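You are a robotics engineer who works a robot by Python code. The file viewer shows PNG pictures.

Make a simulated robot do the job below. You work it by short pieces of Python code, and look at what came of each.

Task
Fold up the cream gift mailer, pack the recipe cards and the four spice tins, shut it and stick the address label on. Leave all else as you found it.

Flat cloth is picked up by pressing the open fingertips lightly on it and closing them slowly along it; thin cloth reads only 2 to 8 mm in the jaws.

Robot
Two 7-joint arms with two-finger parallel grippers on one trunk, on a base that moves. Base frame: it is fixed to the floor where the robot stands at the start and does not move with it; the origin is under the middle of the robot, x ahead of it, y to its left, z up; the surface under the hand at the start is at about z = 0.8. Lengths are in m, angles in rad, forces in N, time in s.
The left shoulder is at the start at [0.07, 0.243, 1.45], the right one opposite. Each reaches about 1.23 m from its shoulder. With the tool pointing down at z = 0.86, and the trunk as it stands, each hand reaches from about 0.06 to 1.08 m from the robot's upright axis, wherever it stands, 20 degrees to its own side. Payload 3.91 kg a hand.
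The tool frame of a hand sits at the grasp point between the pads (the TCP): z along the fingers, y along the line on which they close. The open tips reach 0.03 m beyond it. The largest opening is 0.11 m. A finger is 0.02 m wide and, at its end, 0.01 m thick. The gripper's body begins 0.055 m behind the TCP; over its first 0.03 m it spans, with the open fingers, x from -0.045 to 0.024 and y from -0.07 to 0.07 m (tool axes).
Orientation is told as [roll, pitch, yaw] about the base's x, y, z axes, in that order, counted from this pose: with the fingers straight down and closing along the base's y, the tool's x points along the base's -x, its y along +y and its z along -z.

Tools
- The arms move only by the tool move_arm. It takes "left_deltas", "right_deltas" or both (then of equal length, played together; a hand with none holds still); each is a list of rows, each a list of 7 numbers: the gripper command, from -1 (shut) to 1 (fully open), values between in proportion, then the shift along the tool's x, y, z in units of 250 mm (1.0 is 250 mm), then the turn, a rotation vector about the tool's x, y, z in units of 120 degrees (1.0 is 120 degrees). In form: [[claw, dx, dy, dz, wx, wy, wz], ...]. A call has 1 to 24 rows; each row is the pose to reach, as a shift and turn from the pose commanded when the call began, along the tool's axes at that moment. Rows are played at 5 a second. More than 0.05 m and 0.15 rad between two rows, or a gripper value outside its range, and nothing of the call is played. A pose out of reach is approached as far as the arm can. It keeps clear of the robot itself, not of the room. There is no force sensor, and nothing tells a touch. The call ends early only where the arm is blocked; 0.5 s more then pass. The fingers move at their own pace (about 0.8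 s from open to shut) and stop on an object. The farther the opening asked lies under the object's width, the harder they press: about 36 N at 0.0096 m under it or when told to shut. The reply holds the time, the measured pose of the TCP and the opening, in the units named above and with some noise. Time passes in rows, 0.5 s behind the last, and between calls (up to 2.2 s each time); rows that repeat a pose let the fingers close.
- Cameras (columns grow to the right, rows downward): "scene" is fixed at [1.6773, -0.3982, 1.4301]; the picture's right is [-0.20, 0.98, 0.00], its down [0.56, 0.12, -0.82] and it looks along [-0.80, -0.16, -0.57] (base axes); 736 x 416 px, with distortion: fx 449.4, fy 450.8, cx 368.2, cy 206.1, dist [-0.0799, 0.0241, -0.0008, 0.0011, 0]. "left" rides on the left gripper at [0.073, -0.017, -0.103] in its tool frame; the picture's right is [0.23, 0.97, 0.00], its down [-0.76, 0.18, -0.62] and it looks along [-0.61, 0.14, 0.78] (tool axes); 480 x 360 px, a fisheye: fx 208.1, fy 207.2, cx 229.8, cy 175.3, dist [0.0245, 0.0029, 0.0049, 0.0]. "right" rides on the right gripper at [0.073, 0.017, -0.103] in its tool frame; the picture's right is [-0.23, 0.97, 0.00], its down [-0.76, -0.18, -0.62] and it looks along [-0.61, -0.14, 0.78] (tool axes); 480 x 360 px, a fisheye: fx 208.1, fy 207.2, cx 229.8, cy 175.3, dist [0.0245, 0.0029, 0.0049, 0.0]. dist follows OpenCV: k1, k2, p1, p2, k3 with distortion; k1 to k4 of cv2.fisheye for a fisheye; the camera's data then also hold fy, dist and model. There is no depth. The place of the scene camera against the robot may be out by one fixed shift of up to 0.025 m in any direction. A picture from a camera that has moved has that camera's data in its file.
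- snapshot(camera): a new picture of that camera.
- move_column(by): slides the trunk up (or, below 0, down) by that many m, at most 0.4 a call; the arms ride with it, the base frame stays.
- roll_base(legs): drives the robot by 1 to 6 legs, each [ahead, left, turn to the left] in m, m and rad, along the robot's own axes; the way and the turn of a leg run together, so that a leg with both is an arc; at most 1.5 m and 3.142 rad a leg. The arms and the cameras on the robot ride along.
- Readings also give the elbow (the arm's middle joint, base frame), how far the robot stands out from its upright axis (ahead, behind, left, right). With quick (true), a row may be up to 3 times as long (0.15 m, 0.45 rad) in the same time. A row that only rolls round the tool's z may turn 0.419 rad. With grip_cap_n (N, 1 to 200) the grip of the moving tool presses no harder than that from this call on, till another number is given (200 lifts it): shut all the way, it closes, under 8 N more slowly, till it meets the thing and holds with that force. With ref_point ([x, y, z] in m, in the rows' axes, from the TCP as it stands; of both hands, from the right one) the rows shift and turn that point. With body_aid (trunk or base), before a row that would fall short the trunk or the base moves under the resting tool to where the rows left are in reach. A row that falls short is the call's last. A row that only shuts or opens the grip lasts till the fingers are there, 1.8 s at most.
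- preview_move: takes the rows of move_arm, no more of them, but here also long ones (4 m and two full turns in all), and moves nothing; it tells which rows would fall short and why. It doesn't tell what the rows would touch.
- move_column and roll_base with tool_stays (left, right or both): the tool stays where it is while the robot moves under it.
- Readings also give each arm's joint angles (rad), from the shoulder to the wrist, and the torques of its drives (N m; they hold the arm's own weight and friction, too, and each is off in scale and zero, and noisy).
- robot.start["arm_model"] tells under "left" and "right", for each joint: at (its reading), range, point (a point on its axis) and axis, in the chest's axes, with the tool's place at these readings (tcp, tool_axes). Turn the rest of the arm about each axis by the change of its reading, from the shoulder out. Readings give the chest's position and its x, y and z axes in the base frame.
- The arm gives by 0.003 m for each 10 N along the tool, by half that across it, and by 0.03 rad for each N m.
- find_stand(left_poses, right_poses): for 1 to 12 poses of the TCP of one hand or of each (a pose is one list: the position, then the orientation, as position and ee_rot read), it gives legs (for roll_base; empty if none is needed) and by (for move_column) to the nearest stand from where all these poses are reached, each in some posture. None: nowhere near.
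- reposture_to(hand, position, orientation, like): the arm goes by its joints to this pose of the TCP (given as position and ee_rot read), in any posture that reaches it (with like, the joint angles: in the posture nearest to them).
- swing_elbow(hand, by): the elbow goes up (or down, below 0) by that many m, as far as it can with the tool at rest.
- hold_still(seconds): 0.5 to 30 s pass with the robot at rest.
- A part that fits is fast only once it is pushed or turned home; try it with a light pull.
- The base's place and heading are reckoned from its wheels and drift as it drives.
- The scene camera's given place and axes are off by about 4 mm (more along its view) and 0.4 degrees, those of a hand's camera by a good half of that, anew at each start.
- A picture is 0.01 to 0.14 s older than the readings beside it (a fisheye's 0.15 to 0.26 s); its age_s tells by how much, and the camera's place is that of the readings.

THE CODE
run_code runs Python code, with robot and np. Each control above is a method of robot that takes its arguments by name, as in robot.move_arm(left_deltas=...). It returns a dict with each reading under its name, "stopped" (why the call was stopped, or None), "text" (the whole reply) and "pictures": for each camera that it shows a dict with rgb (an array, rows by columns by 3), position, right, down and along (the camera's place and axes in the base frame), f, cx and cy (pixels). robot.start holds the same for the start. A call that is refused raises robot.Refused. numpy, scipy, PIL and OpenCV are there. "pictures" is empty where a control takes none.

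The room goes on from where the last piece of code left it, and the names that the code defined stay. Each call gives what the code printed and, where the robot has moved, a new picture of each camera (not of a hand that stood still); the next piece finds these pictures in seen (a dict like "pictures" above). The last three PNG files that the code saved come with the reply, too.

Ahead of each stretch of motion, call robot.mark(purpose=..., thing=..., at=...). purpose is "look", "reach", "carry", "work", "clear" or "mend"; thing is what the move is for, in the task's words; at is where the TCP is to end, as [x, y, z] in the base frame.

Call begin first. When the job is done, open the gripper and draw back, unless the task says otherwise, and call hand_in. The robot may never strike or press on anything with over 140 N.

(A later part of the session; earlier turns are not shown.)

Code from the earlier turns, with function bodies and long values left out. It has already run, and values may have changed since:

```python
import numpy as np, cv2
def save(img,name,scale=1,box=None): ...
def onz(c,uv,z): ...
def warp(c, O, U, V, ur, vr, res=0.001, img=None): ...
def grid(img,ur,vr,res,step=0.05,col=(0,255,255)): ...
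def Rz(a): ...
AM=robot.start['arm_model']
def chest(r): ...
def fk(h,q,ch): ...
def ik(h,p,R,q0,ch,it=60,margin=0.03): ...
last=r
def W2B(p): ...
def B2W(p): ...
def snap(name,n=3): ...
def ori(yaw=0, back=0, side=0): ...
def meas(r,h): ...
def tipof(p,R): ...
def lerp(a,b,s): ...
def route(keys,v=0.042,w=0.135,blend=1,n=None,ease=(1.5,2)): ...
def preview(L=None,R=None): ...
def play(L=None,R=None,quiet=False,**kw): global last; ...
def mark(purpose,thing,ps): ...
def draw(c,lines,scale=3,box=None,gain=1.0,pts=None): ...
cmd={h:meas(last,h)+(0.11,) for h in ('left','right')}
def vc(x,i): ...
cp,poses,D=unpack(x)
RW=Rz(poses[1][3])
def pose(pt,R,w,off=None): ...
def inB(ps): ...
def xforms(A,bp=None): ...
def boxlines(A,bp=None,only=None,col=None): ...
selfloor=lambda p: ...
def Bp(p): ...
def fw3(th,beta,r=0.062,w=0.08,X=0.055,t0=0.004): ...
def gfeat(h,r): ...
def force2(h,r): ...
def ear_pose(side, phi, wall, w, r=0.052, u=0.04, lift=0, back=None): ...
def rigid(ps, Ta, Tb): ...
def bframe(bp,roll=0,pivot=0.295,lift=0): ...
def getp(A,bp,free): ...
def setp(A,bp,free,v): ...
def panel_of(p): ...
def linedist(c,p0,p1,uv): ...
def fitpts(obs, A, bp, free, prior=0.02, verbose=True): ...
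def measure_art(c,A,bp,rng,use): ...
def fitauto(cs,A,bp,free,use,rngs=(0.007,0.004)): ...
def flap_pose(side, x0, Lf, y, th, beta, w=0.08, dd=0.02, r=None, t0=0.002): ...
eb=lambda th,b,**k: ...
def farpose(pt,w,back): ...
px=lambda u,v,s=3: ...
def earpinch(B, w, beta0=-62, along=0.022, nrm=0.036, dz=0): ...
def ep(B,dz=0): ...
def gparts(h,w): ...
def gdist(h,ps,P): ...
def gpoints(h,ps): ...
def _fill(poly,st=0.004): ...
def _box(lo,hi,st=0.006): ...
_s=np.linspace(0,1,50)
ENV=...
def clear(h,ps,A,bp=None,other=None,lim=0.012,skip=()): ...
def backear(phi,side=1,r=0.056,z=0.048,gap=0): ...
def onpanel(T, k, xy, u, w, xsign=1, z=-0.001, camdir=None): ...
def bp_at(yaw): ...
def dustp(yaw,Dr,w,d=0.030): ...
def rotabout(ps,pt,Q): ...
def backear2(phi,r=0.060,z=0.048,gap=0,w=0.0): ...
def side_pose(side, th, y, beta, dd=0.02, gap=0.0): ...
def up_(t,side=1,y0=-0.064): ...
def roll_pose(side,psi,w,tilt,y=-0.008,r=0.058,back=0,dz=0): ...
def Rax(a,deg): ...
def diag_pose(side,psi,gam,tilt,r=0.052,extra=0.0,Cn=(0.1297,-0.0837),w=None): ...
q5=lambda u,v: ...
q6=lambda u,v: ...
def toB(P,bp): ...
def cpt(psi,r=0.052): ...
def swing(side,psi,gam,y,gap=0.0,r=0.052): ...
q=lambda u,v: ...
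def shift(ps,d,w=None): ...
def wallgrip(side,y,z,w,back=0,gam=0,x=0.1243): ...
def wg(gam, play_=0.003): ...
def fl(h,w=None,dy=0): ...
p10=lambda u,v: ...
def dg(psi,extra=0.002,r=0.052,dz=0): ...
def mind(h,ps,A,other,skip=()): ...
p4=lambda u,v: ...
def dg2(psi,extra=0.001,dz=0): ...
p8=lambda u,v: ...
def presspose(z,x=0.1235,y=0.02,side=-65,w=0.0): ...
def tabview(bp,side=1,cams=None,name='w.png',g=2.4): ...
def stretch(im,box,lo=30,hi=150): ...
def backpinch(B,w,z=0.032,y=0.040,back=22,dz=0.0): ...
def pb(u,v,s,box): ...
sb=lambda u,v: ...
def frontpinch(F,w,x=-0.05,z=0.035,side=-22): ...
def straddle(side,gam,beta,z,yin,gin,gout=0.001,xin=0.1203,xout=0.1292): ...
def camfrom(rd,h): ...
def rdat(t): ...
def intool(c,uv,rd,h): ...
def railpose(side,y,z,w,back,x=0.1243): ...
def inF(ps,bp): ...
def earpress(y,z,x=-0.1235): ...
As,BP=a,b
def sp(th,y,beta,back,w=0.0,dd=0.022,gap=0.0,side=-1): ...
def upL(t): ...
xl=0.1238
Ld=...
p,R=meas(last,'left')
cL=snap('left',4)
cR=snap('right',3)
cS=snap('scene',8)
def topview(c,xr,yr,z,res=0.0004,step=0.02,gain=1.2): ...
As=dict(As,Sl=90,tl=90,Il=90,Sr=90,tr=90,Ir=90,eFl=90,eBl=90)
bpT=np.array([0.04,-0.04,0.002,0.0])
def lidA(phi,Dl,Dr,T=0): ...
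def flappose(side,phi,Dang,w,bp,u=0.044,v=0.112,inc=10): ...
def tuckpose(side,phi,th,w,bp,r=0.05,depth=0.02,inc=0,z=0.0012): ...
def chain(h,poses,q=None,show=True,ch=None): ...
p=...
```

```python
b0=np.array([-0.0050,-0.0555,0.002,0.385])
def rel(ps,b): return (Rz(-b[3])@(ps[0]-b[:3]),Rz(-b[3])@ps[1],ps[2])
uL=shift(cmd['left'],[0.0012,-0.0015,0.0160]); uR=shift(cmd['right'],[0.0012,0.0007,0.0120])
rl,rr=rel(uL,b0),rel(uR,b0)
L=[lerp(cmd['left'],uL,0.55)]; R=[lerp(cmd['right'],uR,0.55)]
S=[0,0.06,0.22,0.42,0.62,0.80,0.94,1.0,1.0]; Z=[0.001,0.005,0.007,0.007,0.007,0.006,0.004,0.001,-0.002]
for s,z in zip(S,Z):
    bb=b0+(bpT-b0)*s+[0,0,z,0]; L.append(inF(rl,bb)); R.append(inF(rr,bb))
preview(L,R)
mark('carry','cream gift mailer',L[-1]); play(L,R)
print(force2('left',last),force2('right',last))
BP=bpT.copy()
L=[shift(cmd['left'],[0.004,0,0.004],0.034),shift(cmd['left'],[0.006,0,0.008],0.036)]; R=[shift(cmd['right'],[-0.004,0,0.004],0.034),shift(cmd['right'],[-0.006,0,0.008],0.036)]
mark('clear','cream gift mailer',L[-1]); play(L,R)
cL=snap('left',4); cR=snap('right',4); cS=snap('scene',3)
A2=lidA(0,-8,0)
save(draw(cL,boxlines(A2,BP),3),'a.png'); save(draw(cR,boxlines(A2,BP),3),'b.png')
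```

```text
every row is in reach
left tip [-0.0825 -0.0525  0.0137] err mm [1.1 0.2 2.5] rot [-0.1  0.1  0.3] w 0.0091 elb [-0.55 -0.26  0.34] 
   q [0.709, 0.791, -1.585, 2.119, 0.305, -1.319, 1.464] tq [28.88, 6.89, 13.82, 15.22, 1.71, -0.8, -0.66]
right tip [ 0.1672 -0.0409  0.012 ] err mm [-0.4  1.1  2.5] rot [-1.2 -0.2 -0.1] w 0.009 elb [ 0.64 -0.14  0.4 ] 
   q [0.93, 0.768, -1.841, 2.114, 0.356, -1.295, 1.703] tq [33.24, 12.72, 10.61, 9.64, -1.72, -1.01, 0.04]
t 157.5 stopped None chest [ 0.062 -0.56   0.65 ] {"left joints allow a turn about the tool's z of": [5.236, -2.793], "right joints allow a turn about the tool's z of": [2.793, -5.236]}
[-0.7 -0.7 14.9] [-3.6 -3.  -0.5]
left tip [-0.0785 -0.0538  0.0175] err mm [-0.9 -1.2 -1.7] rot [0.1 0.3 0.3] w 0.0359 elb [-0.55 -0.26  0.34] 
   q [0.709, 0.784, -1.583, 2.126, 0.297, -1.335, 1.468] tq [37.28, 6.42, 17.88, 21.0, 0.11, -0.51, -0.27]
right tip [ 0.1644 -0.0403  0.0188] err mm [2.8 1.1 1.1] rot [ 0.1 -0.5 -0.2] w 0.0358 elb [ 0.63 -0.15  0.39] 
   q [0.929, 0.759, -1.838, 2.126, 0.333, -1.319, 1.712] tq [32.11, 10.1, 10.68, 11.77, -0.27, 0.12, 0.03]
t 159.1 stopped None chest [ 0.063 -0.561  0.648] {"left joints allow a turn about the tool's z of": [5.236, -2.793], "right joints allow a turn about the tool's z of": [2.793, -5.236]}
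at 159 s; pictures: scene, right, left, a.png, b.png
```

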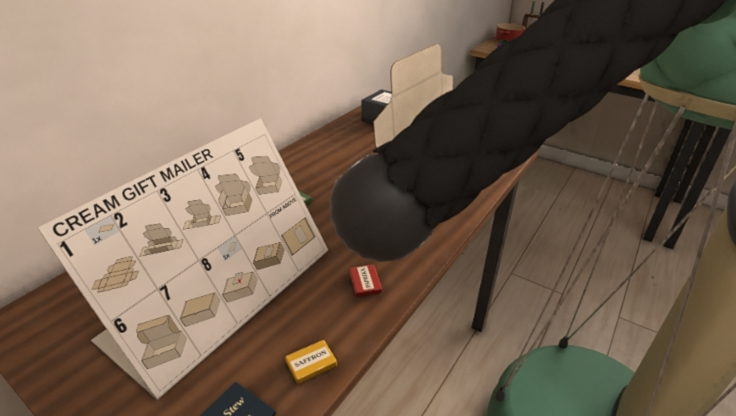

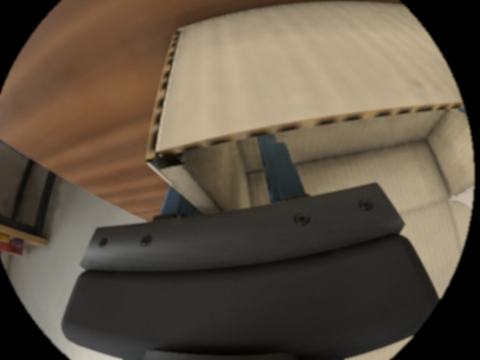

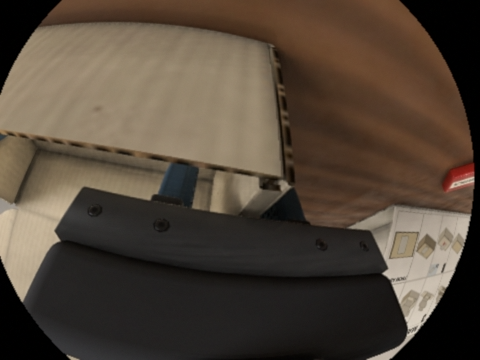

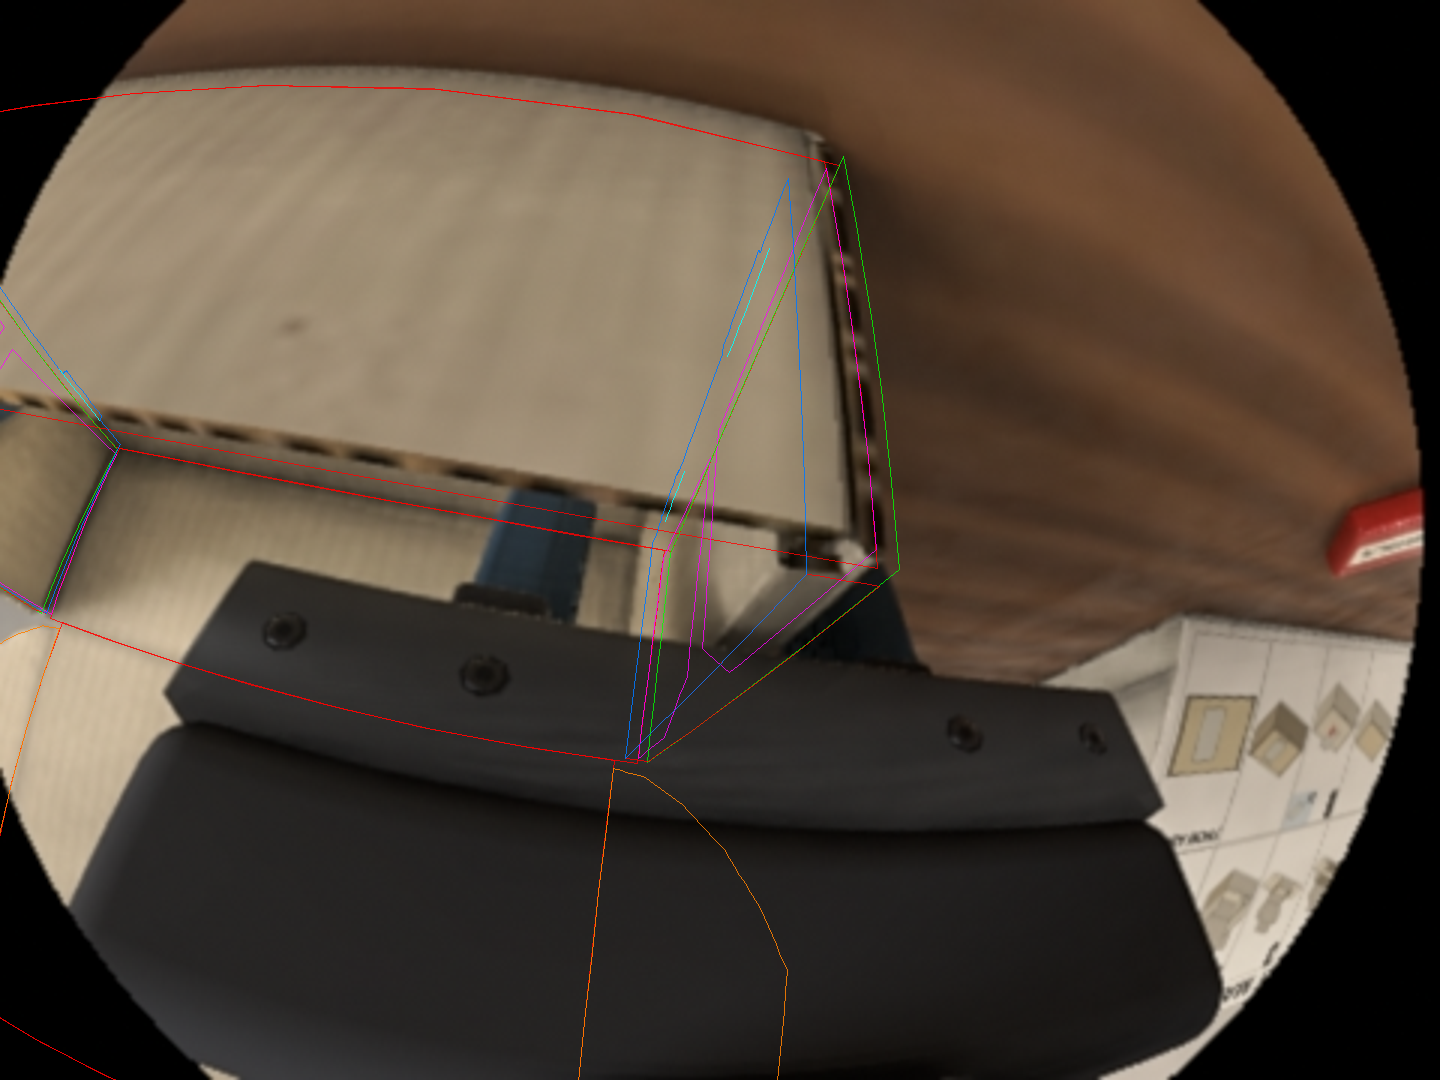

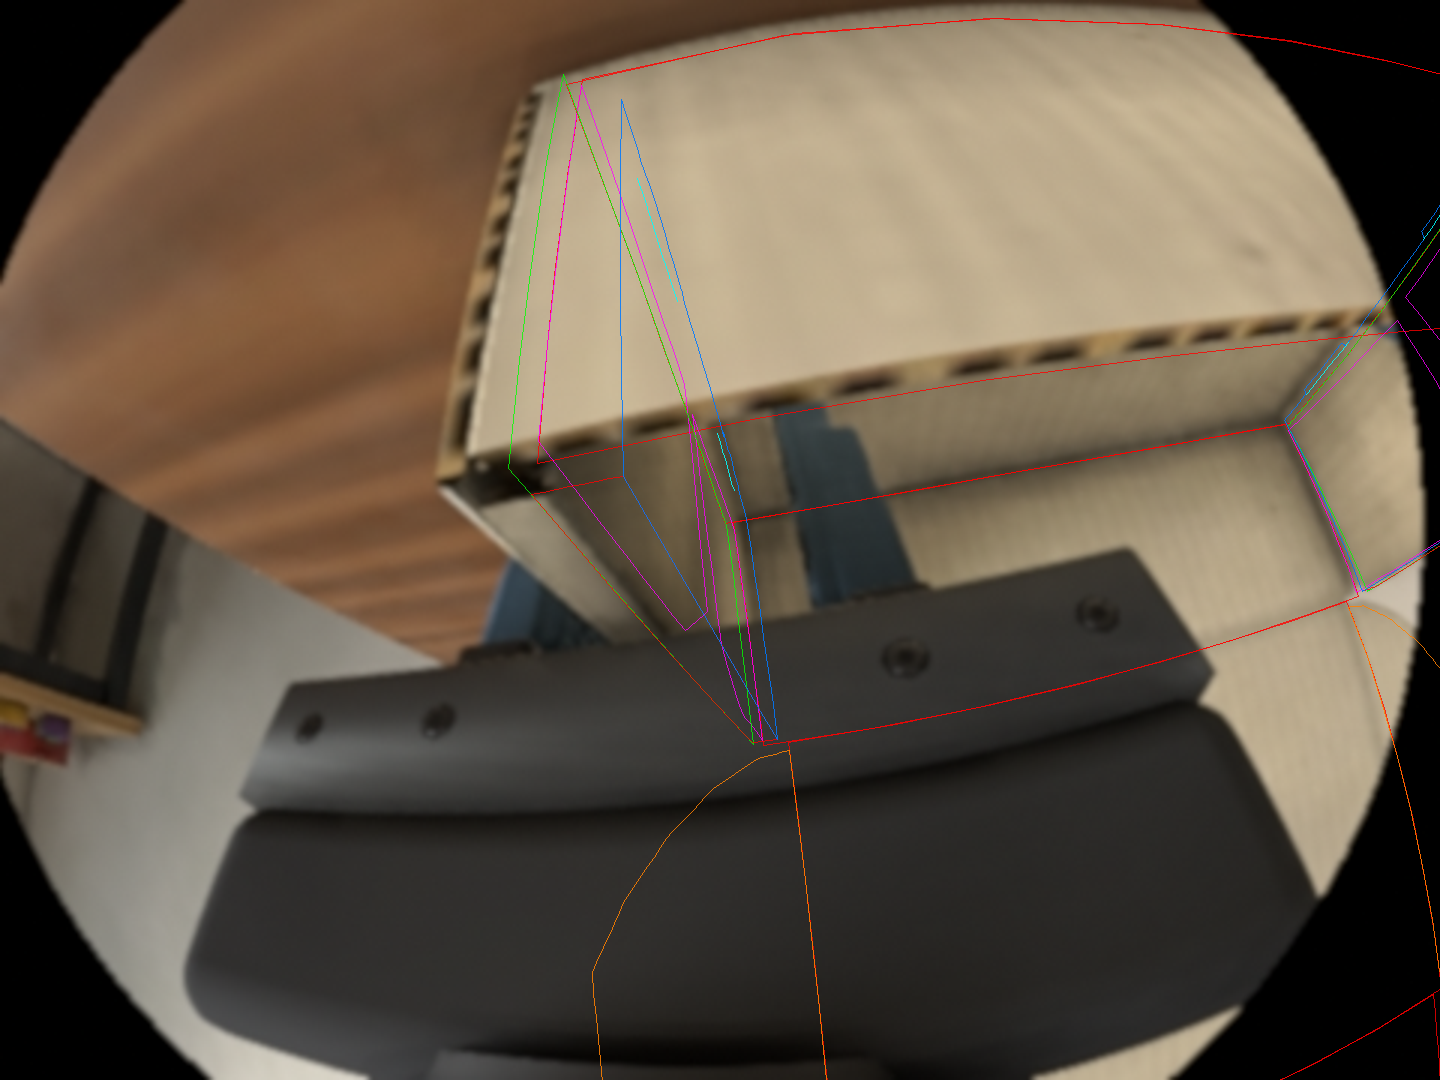

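```python
cl0,cr0=cmd['left'],cmd['right']
l1=inB(pose([-0.121,-0.022,0.085],ori(0,17,0),0.04)); l2=inB(pose([-0.135,-0.028,0.112],ori(6,13,0),0.05))
r1=inB(pose([0.122,-0.018,0.085],ori(0,17,0),0.04)); r2=inB(pose([0.138,-0.024,0.112],ori(0,14,0),0.05))
L=route([cl0,l1,l2],n=4,blend=0.5); R=route([cr0,r1,r2],n=4,blend=0.5)
print([clear('left',p,A2,BP) for p in L]); print([clear('right',p,A2,BP) for p in R])
mark('clear','cream gift mailer',L[-1]); play(L,R)
cL=snap('left',6); cR=snap('right',6); cS=snap('scene',3)
save(cL['rgb'],'a.png',3); save(cR['rgb'],'b.png',3)
```

```text
[['Sl/tip+ 10', 'tl/fin+ 10'], [], [], []]
[[], [], [], []]
left tip [-0.0952 -0.0682  0.1102] err mm [-0.2 -0.3 -1.8] rot [0.2 0.1 0.2] w 0.0496 elb [-0.58 -0.25  0.38] 
   q [0.787, 0.848, -1.485, 2.264, 0.618, -1.466, 1.497] tq [38.94, 6.18, 18.31, 19.21, 0.21, -0.61, -0.3]
right tip [ 0.1772 -0.0643  0.1142] err mm [-1.1 -0.4  2.1] rot [ 0.3 -0.7  0.2] w 0.0503 elb [ 0.67 -0.14  0.45] 
   q [1.04, 0.833, -1.778, 2.283, 0.639, -1.407, 1.644] tq [33.21, 9.48, 11.75, 9.89, -0.06, 0.13, -0.03]
t 160.4 stopped None chest [ 0.061 -0.56   0.65 ] {"left joints allow a turn about the tool's z of": [5.061, -2.793], "right joints allow a turn about the tool's z of": [2.793, -5.236]}
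at 160 s; pictures: scene, right, left, a.png, b.png
```

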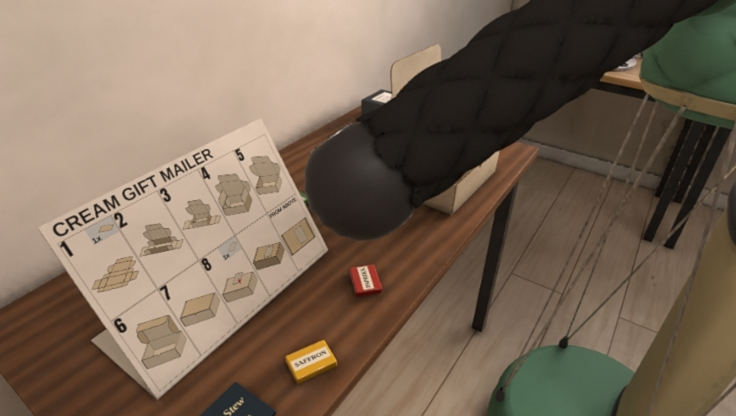

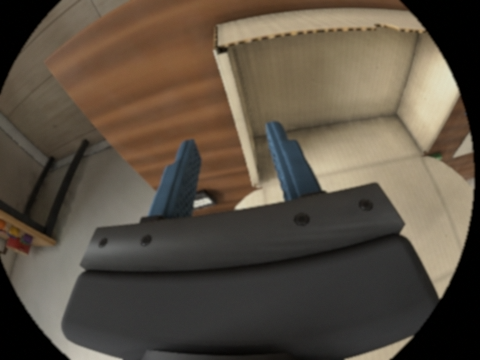

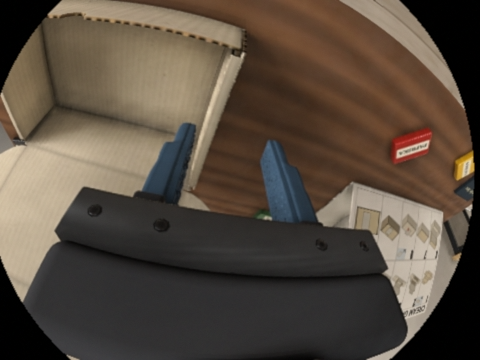

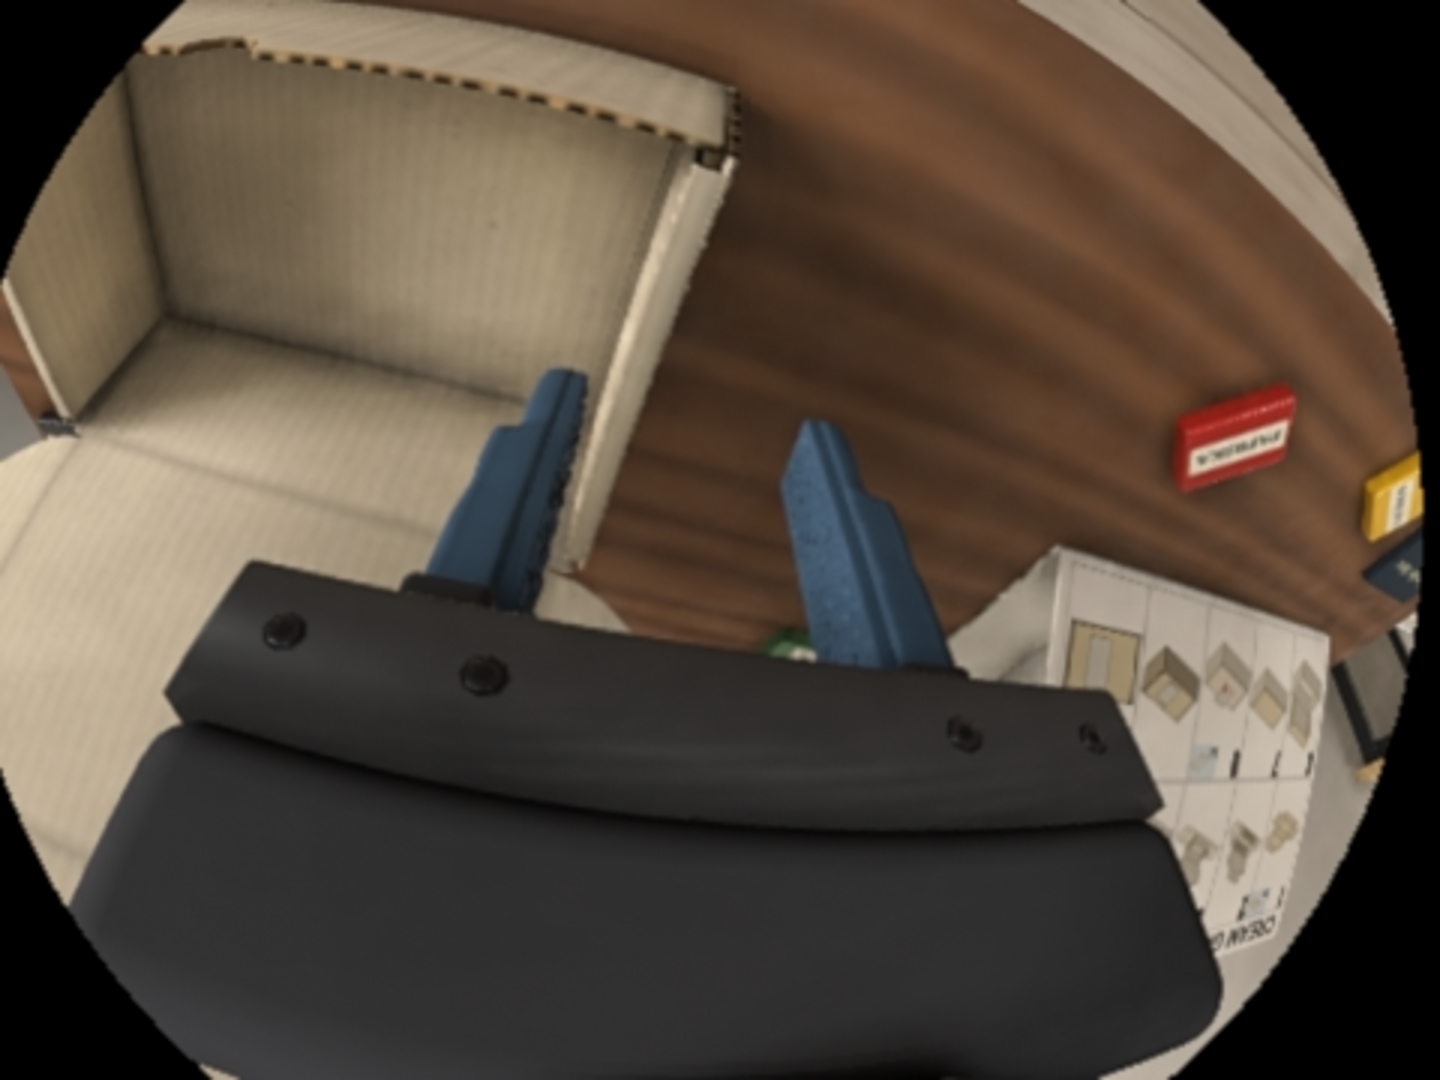

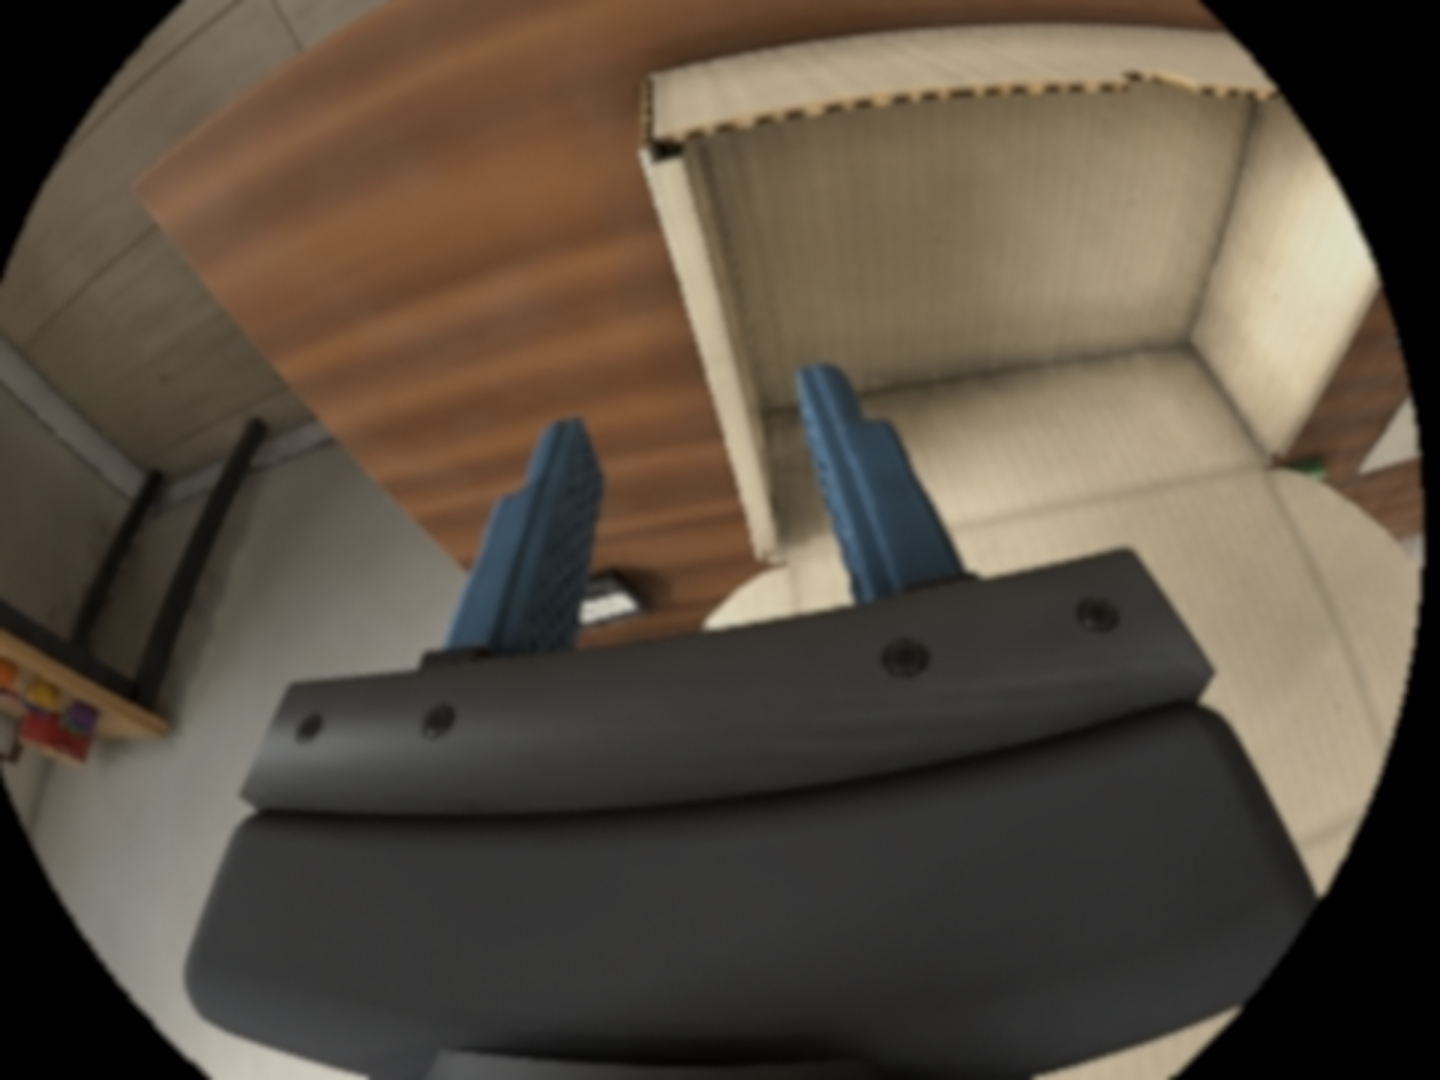

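```python
obs=[(cL,'F',(-0.1251,-0.162),px(722,148)),(cL,'F',(-0.1251,-0.0813),px(728,87)),(cL,'F',(-0.01,-0.162),px(256,52)),(cL,'B',(-0.1251,0.162),px(578,574)),(cL,'floor',(0.119,0.079),px(166,315)),
     (cR,'F',(0.1251,-0.162),px(654,142)),(cR,'F',(0.1251,-0.0813),px(652,75)),(cR,'F',(0.01,-0.162),px(1122,82)),(cR,'B',(0.1251,0.162),px(762,560)),(cR,'floor',(-0.119,0.079),px(1190,342))]
aL,bL=fitpts(obs[:5],As,BP,['x','y','w','F','B'],prior=0.3); aR,bR=fitpts(obs[5:],As,BP,['x','y','w','F','B'],prior=0.3); a,b=fitpts(obs,As,BP,['x','y','w','F','B'],prior=0.3)
BP=b.copy(); As=dict(As,F=a['F'],B=a['B'])
print('board foot',onz(cL,px(1060,546),0.002),onz(cL,px(1329,636),0.002),'green',onz(cL,px(776,630),0.0),onz(cS,pb(243,1022,8,(280,70)),0.017))
print('black',onz(cR,px(610,570),0.0),onz(cR,px(646,608),0.017),onz(cS,[pb(1195,472,8,(280,70)),pb(1245,405,8,(280,70))],0.017))
print('paprika',onz(cL,[px(1187,430),px(1295,396),px(1287,458),px(1186,490)],0.017))
A2=lidA(0,-8,0)
save(draw(cL,boxlines(A2,BP),3),'a.png'); save(draw(cR,boxlines(A2,BP),3),'b.png')
```

```text
res [ 0.6  0.1  0.5  0.1 -3.3  0.1 -1.1 -0.3  2.   0.1] [ 0.0432 -0.0441  0.002   0.0135] {'F': 88.7, 'eFr': 90, 'eFl': 90, 'eBl': 90, 'B': 85.7, 'eBr': 90, 'Dr': 0, 'ry': 0, 'rx': 0, 'lid': 3.3, 'Sr': 90, 'tr': 90, 'Ir': 90, 'Dl': -8.4, 'Sl': 90, 'tl': 90, 'Il': 90}
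res [-2.  -0.1 -0.1 -0.   1.9  0.5  1.5 -0.1 -0.6  0. ] [ 0.0483 -0.0428  0.002   0.0143] {'F': 89.2, 'eFr': 90, 'eFl': 90, 'eBl': 90, 'B': 87.7, 'eBr': 90, 'Dr': 0, 'ry': 0, 'rx': 0, 'lid': 3.3, 'Sr': 90, 'tr': 90, 'Ir': 90, 'Dl': -8.4, 'Sl': 90, 'tl': 90, 'Il': 90}
res [-4.6 -0.2 -2.9 -0.3 -6.7  1.5 -3.3 -1.   0.9  0.5  0.8 -1.4  1.9 -0.4  4.2 -0.2  3.5  0.2  0.5 -0.2] [ 0.0462 -0.043   0.002   0.0159] {'F': 88.8, 'eFr': 90, 'eFl': 90, 'eBl': 90, 'B': 86.6, 'eBr': 90, 'Dr': 0, 'ry': 0, 'rx': 0, 'lid': 3.3, 'Sr': 90, 'tr': 90, 'Ir': 90, 'Dl': -8.4, 'Sl': 90, 'tl': 90, 'Il': 90}
board foot [-0.3512  0.0166  0.002 ] [-0.7702 -0.0066  0.002 ] green [-0.235   0.1769  0.    ] [-0.2466  0.1684  0.017 ]
black [ 0.2772  0.1503 -0.    ] [0.2605 0.1756 0.017 ] [[0.2585 0.1388 0.017 ]
 [0.3254 0.1552 0.017 ]]
paprika [[-0.3305 -0.0943  0.017 ]
 [-0.3728 -0.1431  0.017 ]
 [-0.4122 -0.1151  0.017 ]
 [-0.3688 -0.0653  0.017 ]]
at 160 s; pictures: a.png, b.png
```

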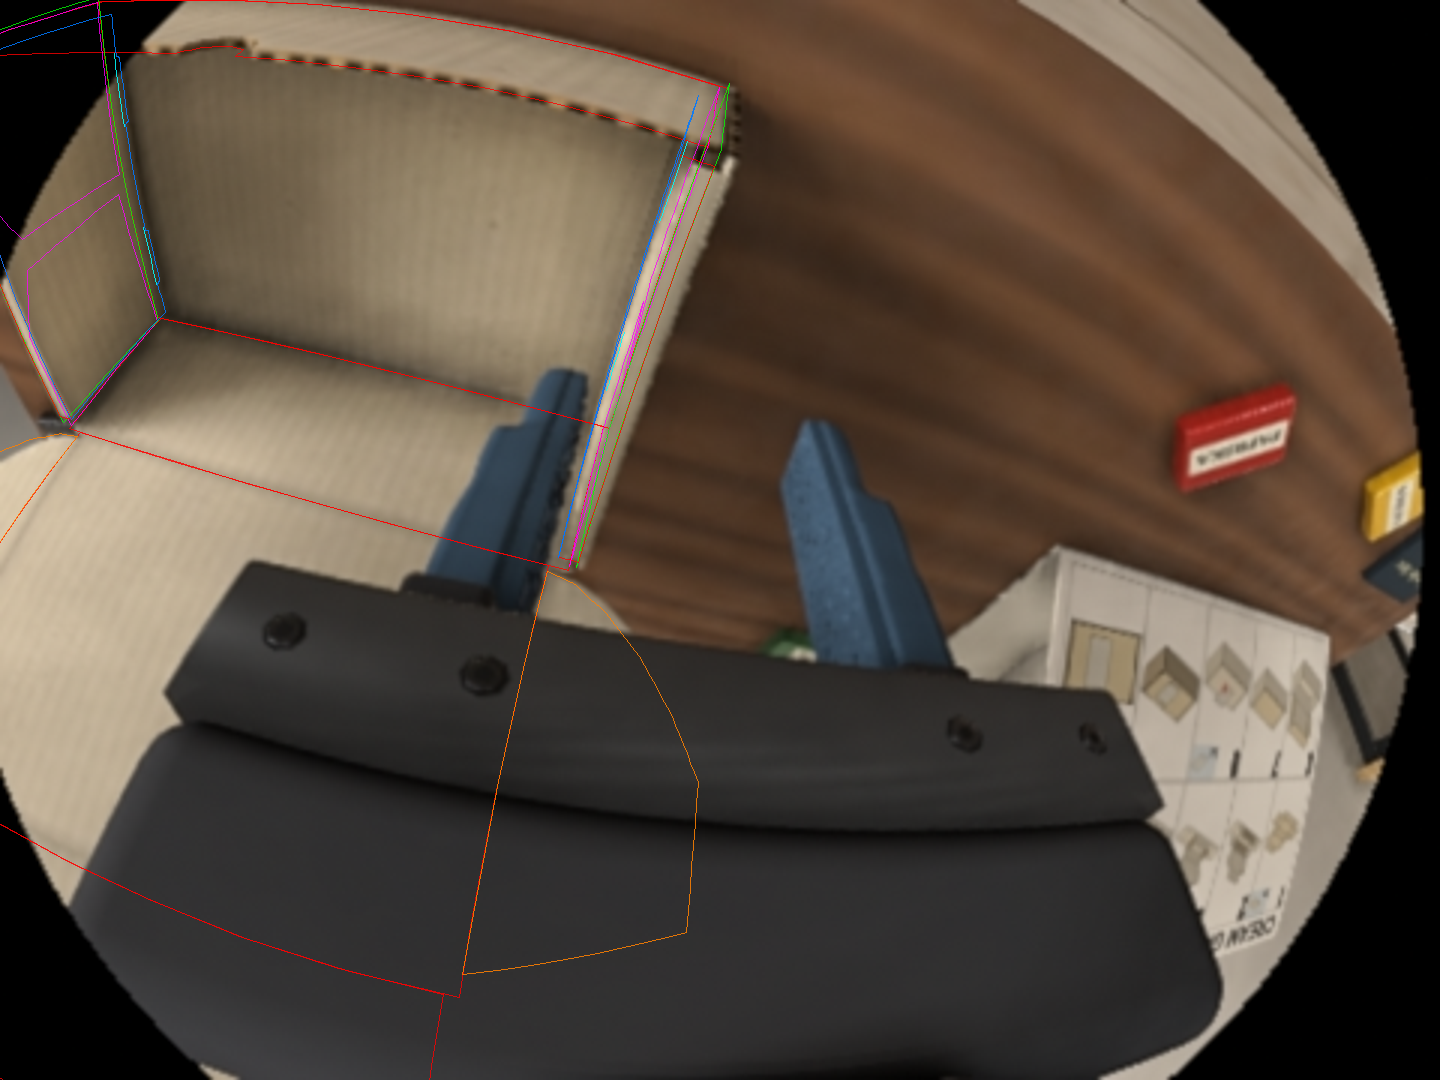

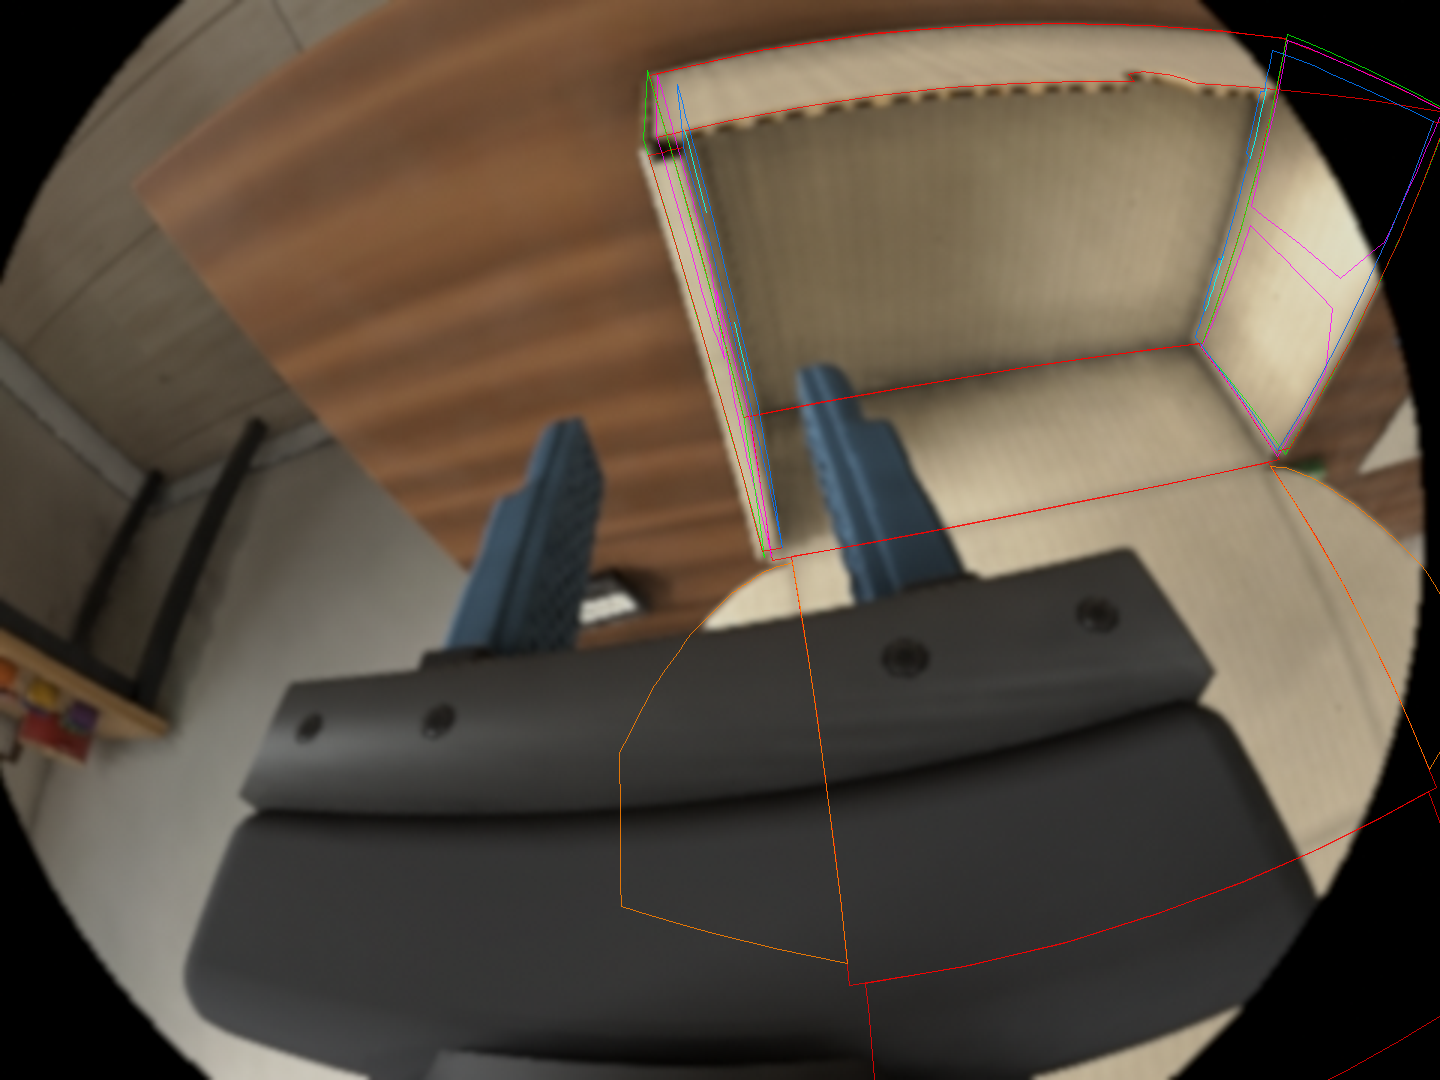

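```python
def top(x,y,z,yaw,w,back=0): return pose([x,y,z],Rz(np.radians(yaw))@ori(0,back,0),w)
ENV['board']=np.array([[x,0.0166+0.055*(x+0.351)+0.17*s,0.265*s] for x in np.linspace(-0.78,-0.35,70) for s in _s]+[[-0.352-0.01*s,0.0166+0.21*s,0.002] for s in _s])
cl0,cr0=cmd['left'],cmd['right']
L=route([cl0,top(-0.25,-0.10,0.125,25,0.07,10),top(-0.60,-0.125,0.115,75,0.11,3),top(-0.722,-0.128,0.080,92,0.11,0)],v=0.046,w=0.145)
R=route([cr0,top(0.30,-0.04,0.12,4,0.07,12),top(0.322,0.07,0.11,10,0.09,10),top(0.298,0.160,0.075,14,0.095,10)],n=len(L)-4)
print(len(L)); preview(L,R)
print([clear('left',p,A2,BP) for p in L]); print([clear('right',p,A2,BP) for p in R])
chain('left',[L[5],L[10],L[-1]]); chain('right',[R[4],R[-1]]);
```

```text
16
every row is in reach
[[], [], [], [], [], [], [], [], [], [], [], [], [], [], [], []]
[[], [], [], [], [], [], [], [], [], [], [], []]
left [ 0.71  1.27 -1.37  2.27  0.81 -1.28  1.71] e 0.0 elb [-0.7 -0.4  0.5] wr [-0.31 -0.13  0.34]
left [ 0.67  1.54 -1.34  2.04  1.12 -1.01  1.79] e 0.0 elb [-0.73 -0.5   0.61] wr [-0.54 -0.13  0.33]
left [ 0.65  1.57 -1.36  1.69  1.46 -0.87  1.73] e 0.0 elb [-0.73 -0.51  0.62] wr [-0.72 -0.13  0.3 ]
right [ 1.11  1.08 -1.79  2.22  0.79 -1.16  1.3 ] e 0.0 elb [ 0.74 -0.22  0.52] wr [ 0.31 -0.07  0.33]
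right [ 1.19  0.89 -1.77  1.78  1.06 -1.03  0.87] e 0.0 elb [ 0.68 -0.13  0.51] wr [0.31 0.12 0.29]
at 160 s; pictures: scene
```

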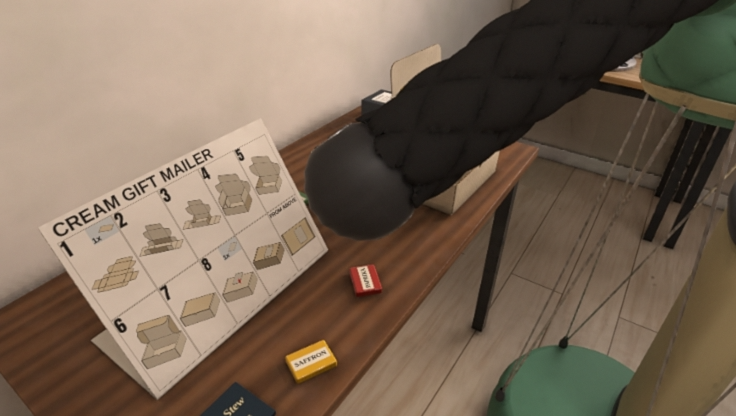

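```python
mark('reach','recipe cards (right hand: black spice tin)',L[-1]); play(L,R)
cL=snap('left',6); cR=snap('right',6)
save(cL['rgb'],'a.png',3); save(cR['rgb'],'b.png',3)
save(np.hstack([topview(cL,(-0.86,-0.50),(-0.24,0.0),0.015,gain=1.5),topview(cR,(0.18,0.40),(0.08,0.32),0.017,gain=1.5)]),'c.png')
```

```text
left tip [-0.7247 -0.1295  0.0813] err mm [-2.7 -1.5  1.3] rot [0.1 0.1 0. ] w 0.1086 elb [-0.72 -0.51  0.64] 
   q [0.595, 1.592, -1.316, 1.703, 1.47, -0.848, 1.716] tq [22.4, 29.39, 20.61, 5.57, 0.49, -0.63, -0.27]
right tip [0.2981 0.1584 0.0797] err mm [-0.2 -1.8  4.7] rot [ 0.3 -0.5  0.1] w 0.0944 elb [ 0.69 -0.14  0.5 ] 
   q [1.185, 0.902, -1.761, 1.82, 1.026, -1.054, 0.892] tq [40.52, 8.82, 15.51, 5.62, -0.04, 0.3, -0.02]
t 164.7 stopped None chest [ 0.059 -0.56   0.649] {"left joints allow a turn about the tool's z of": [4.712, -1.222], "right joints allow a turn about the tool's z of": [2.269, -4.189]}
at 165 s; pictures: scene, right, left, a.png, b.png, c.png
```

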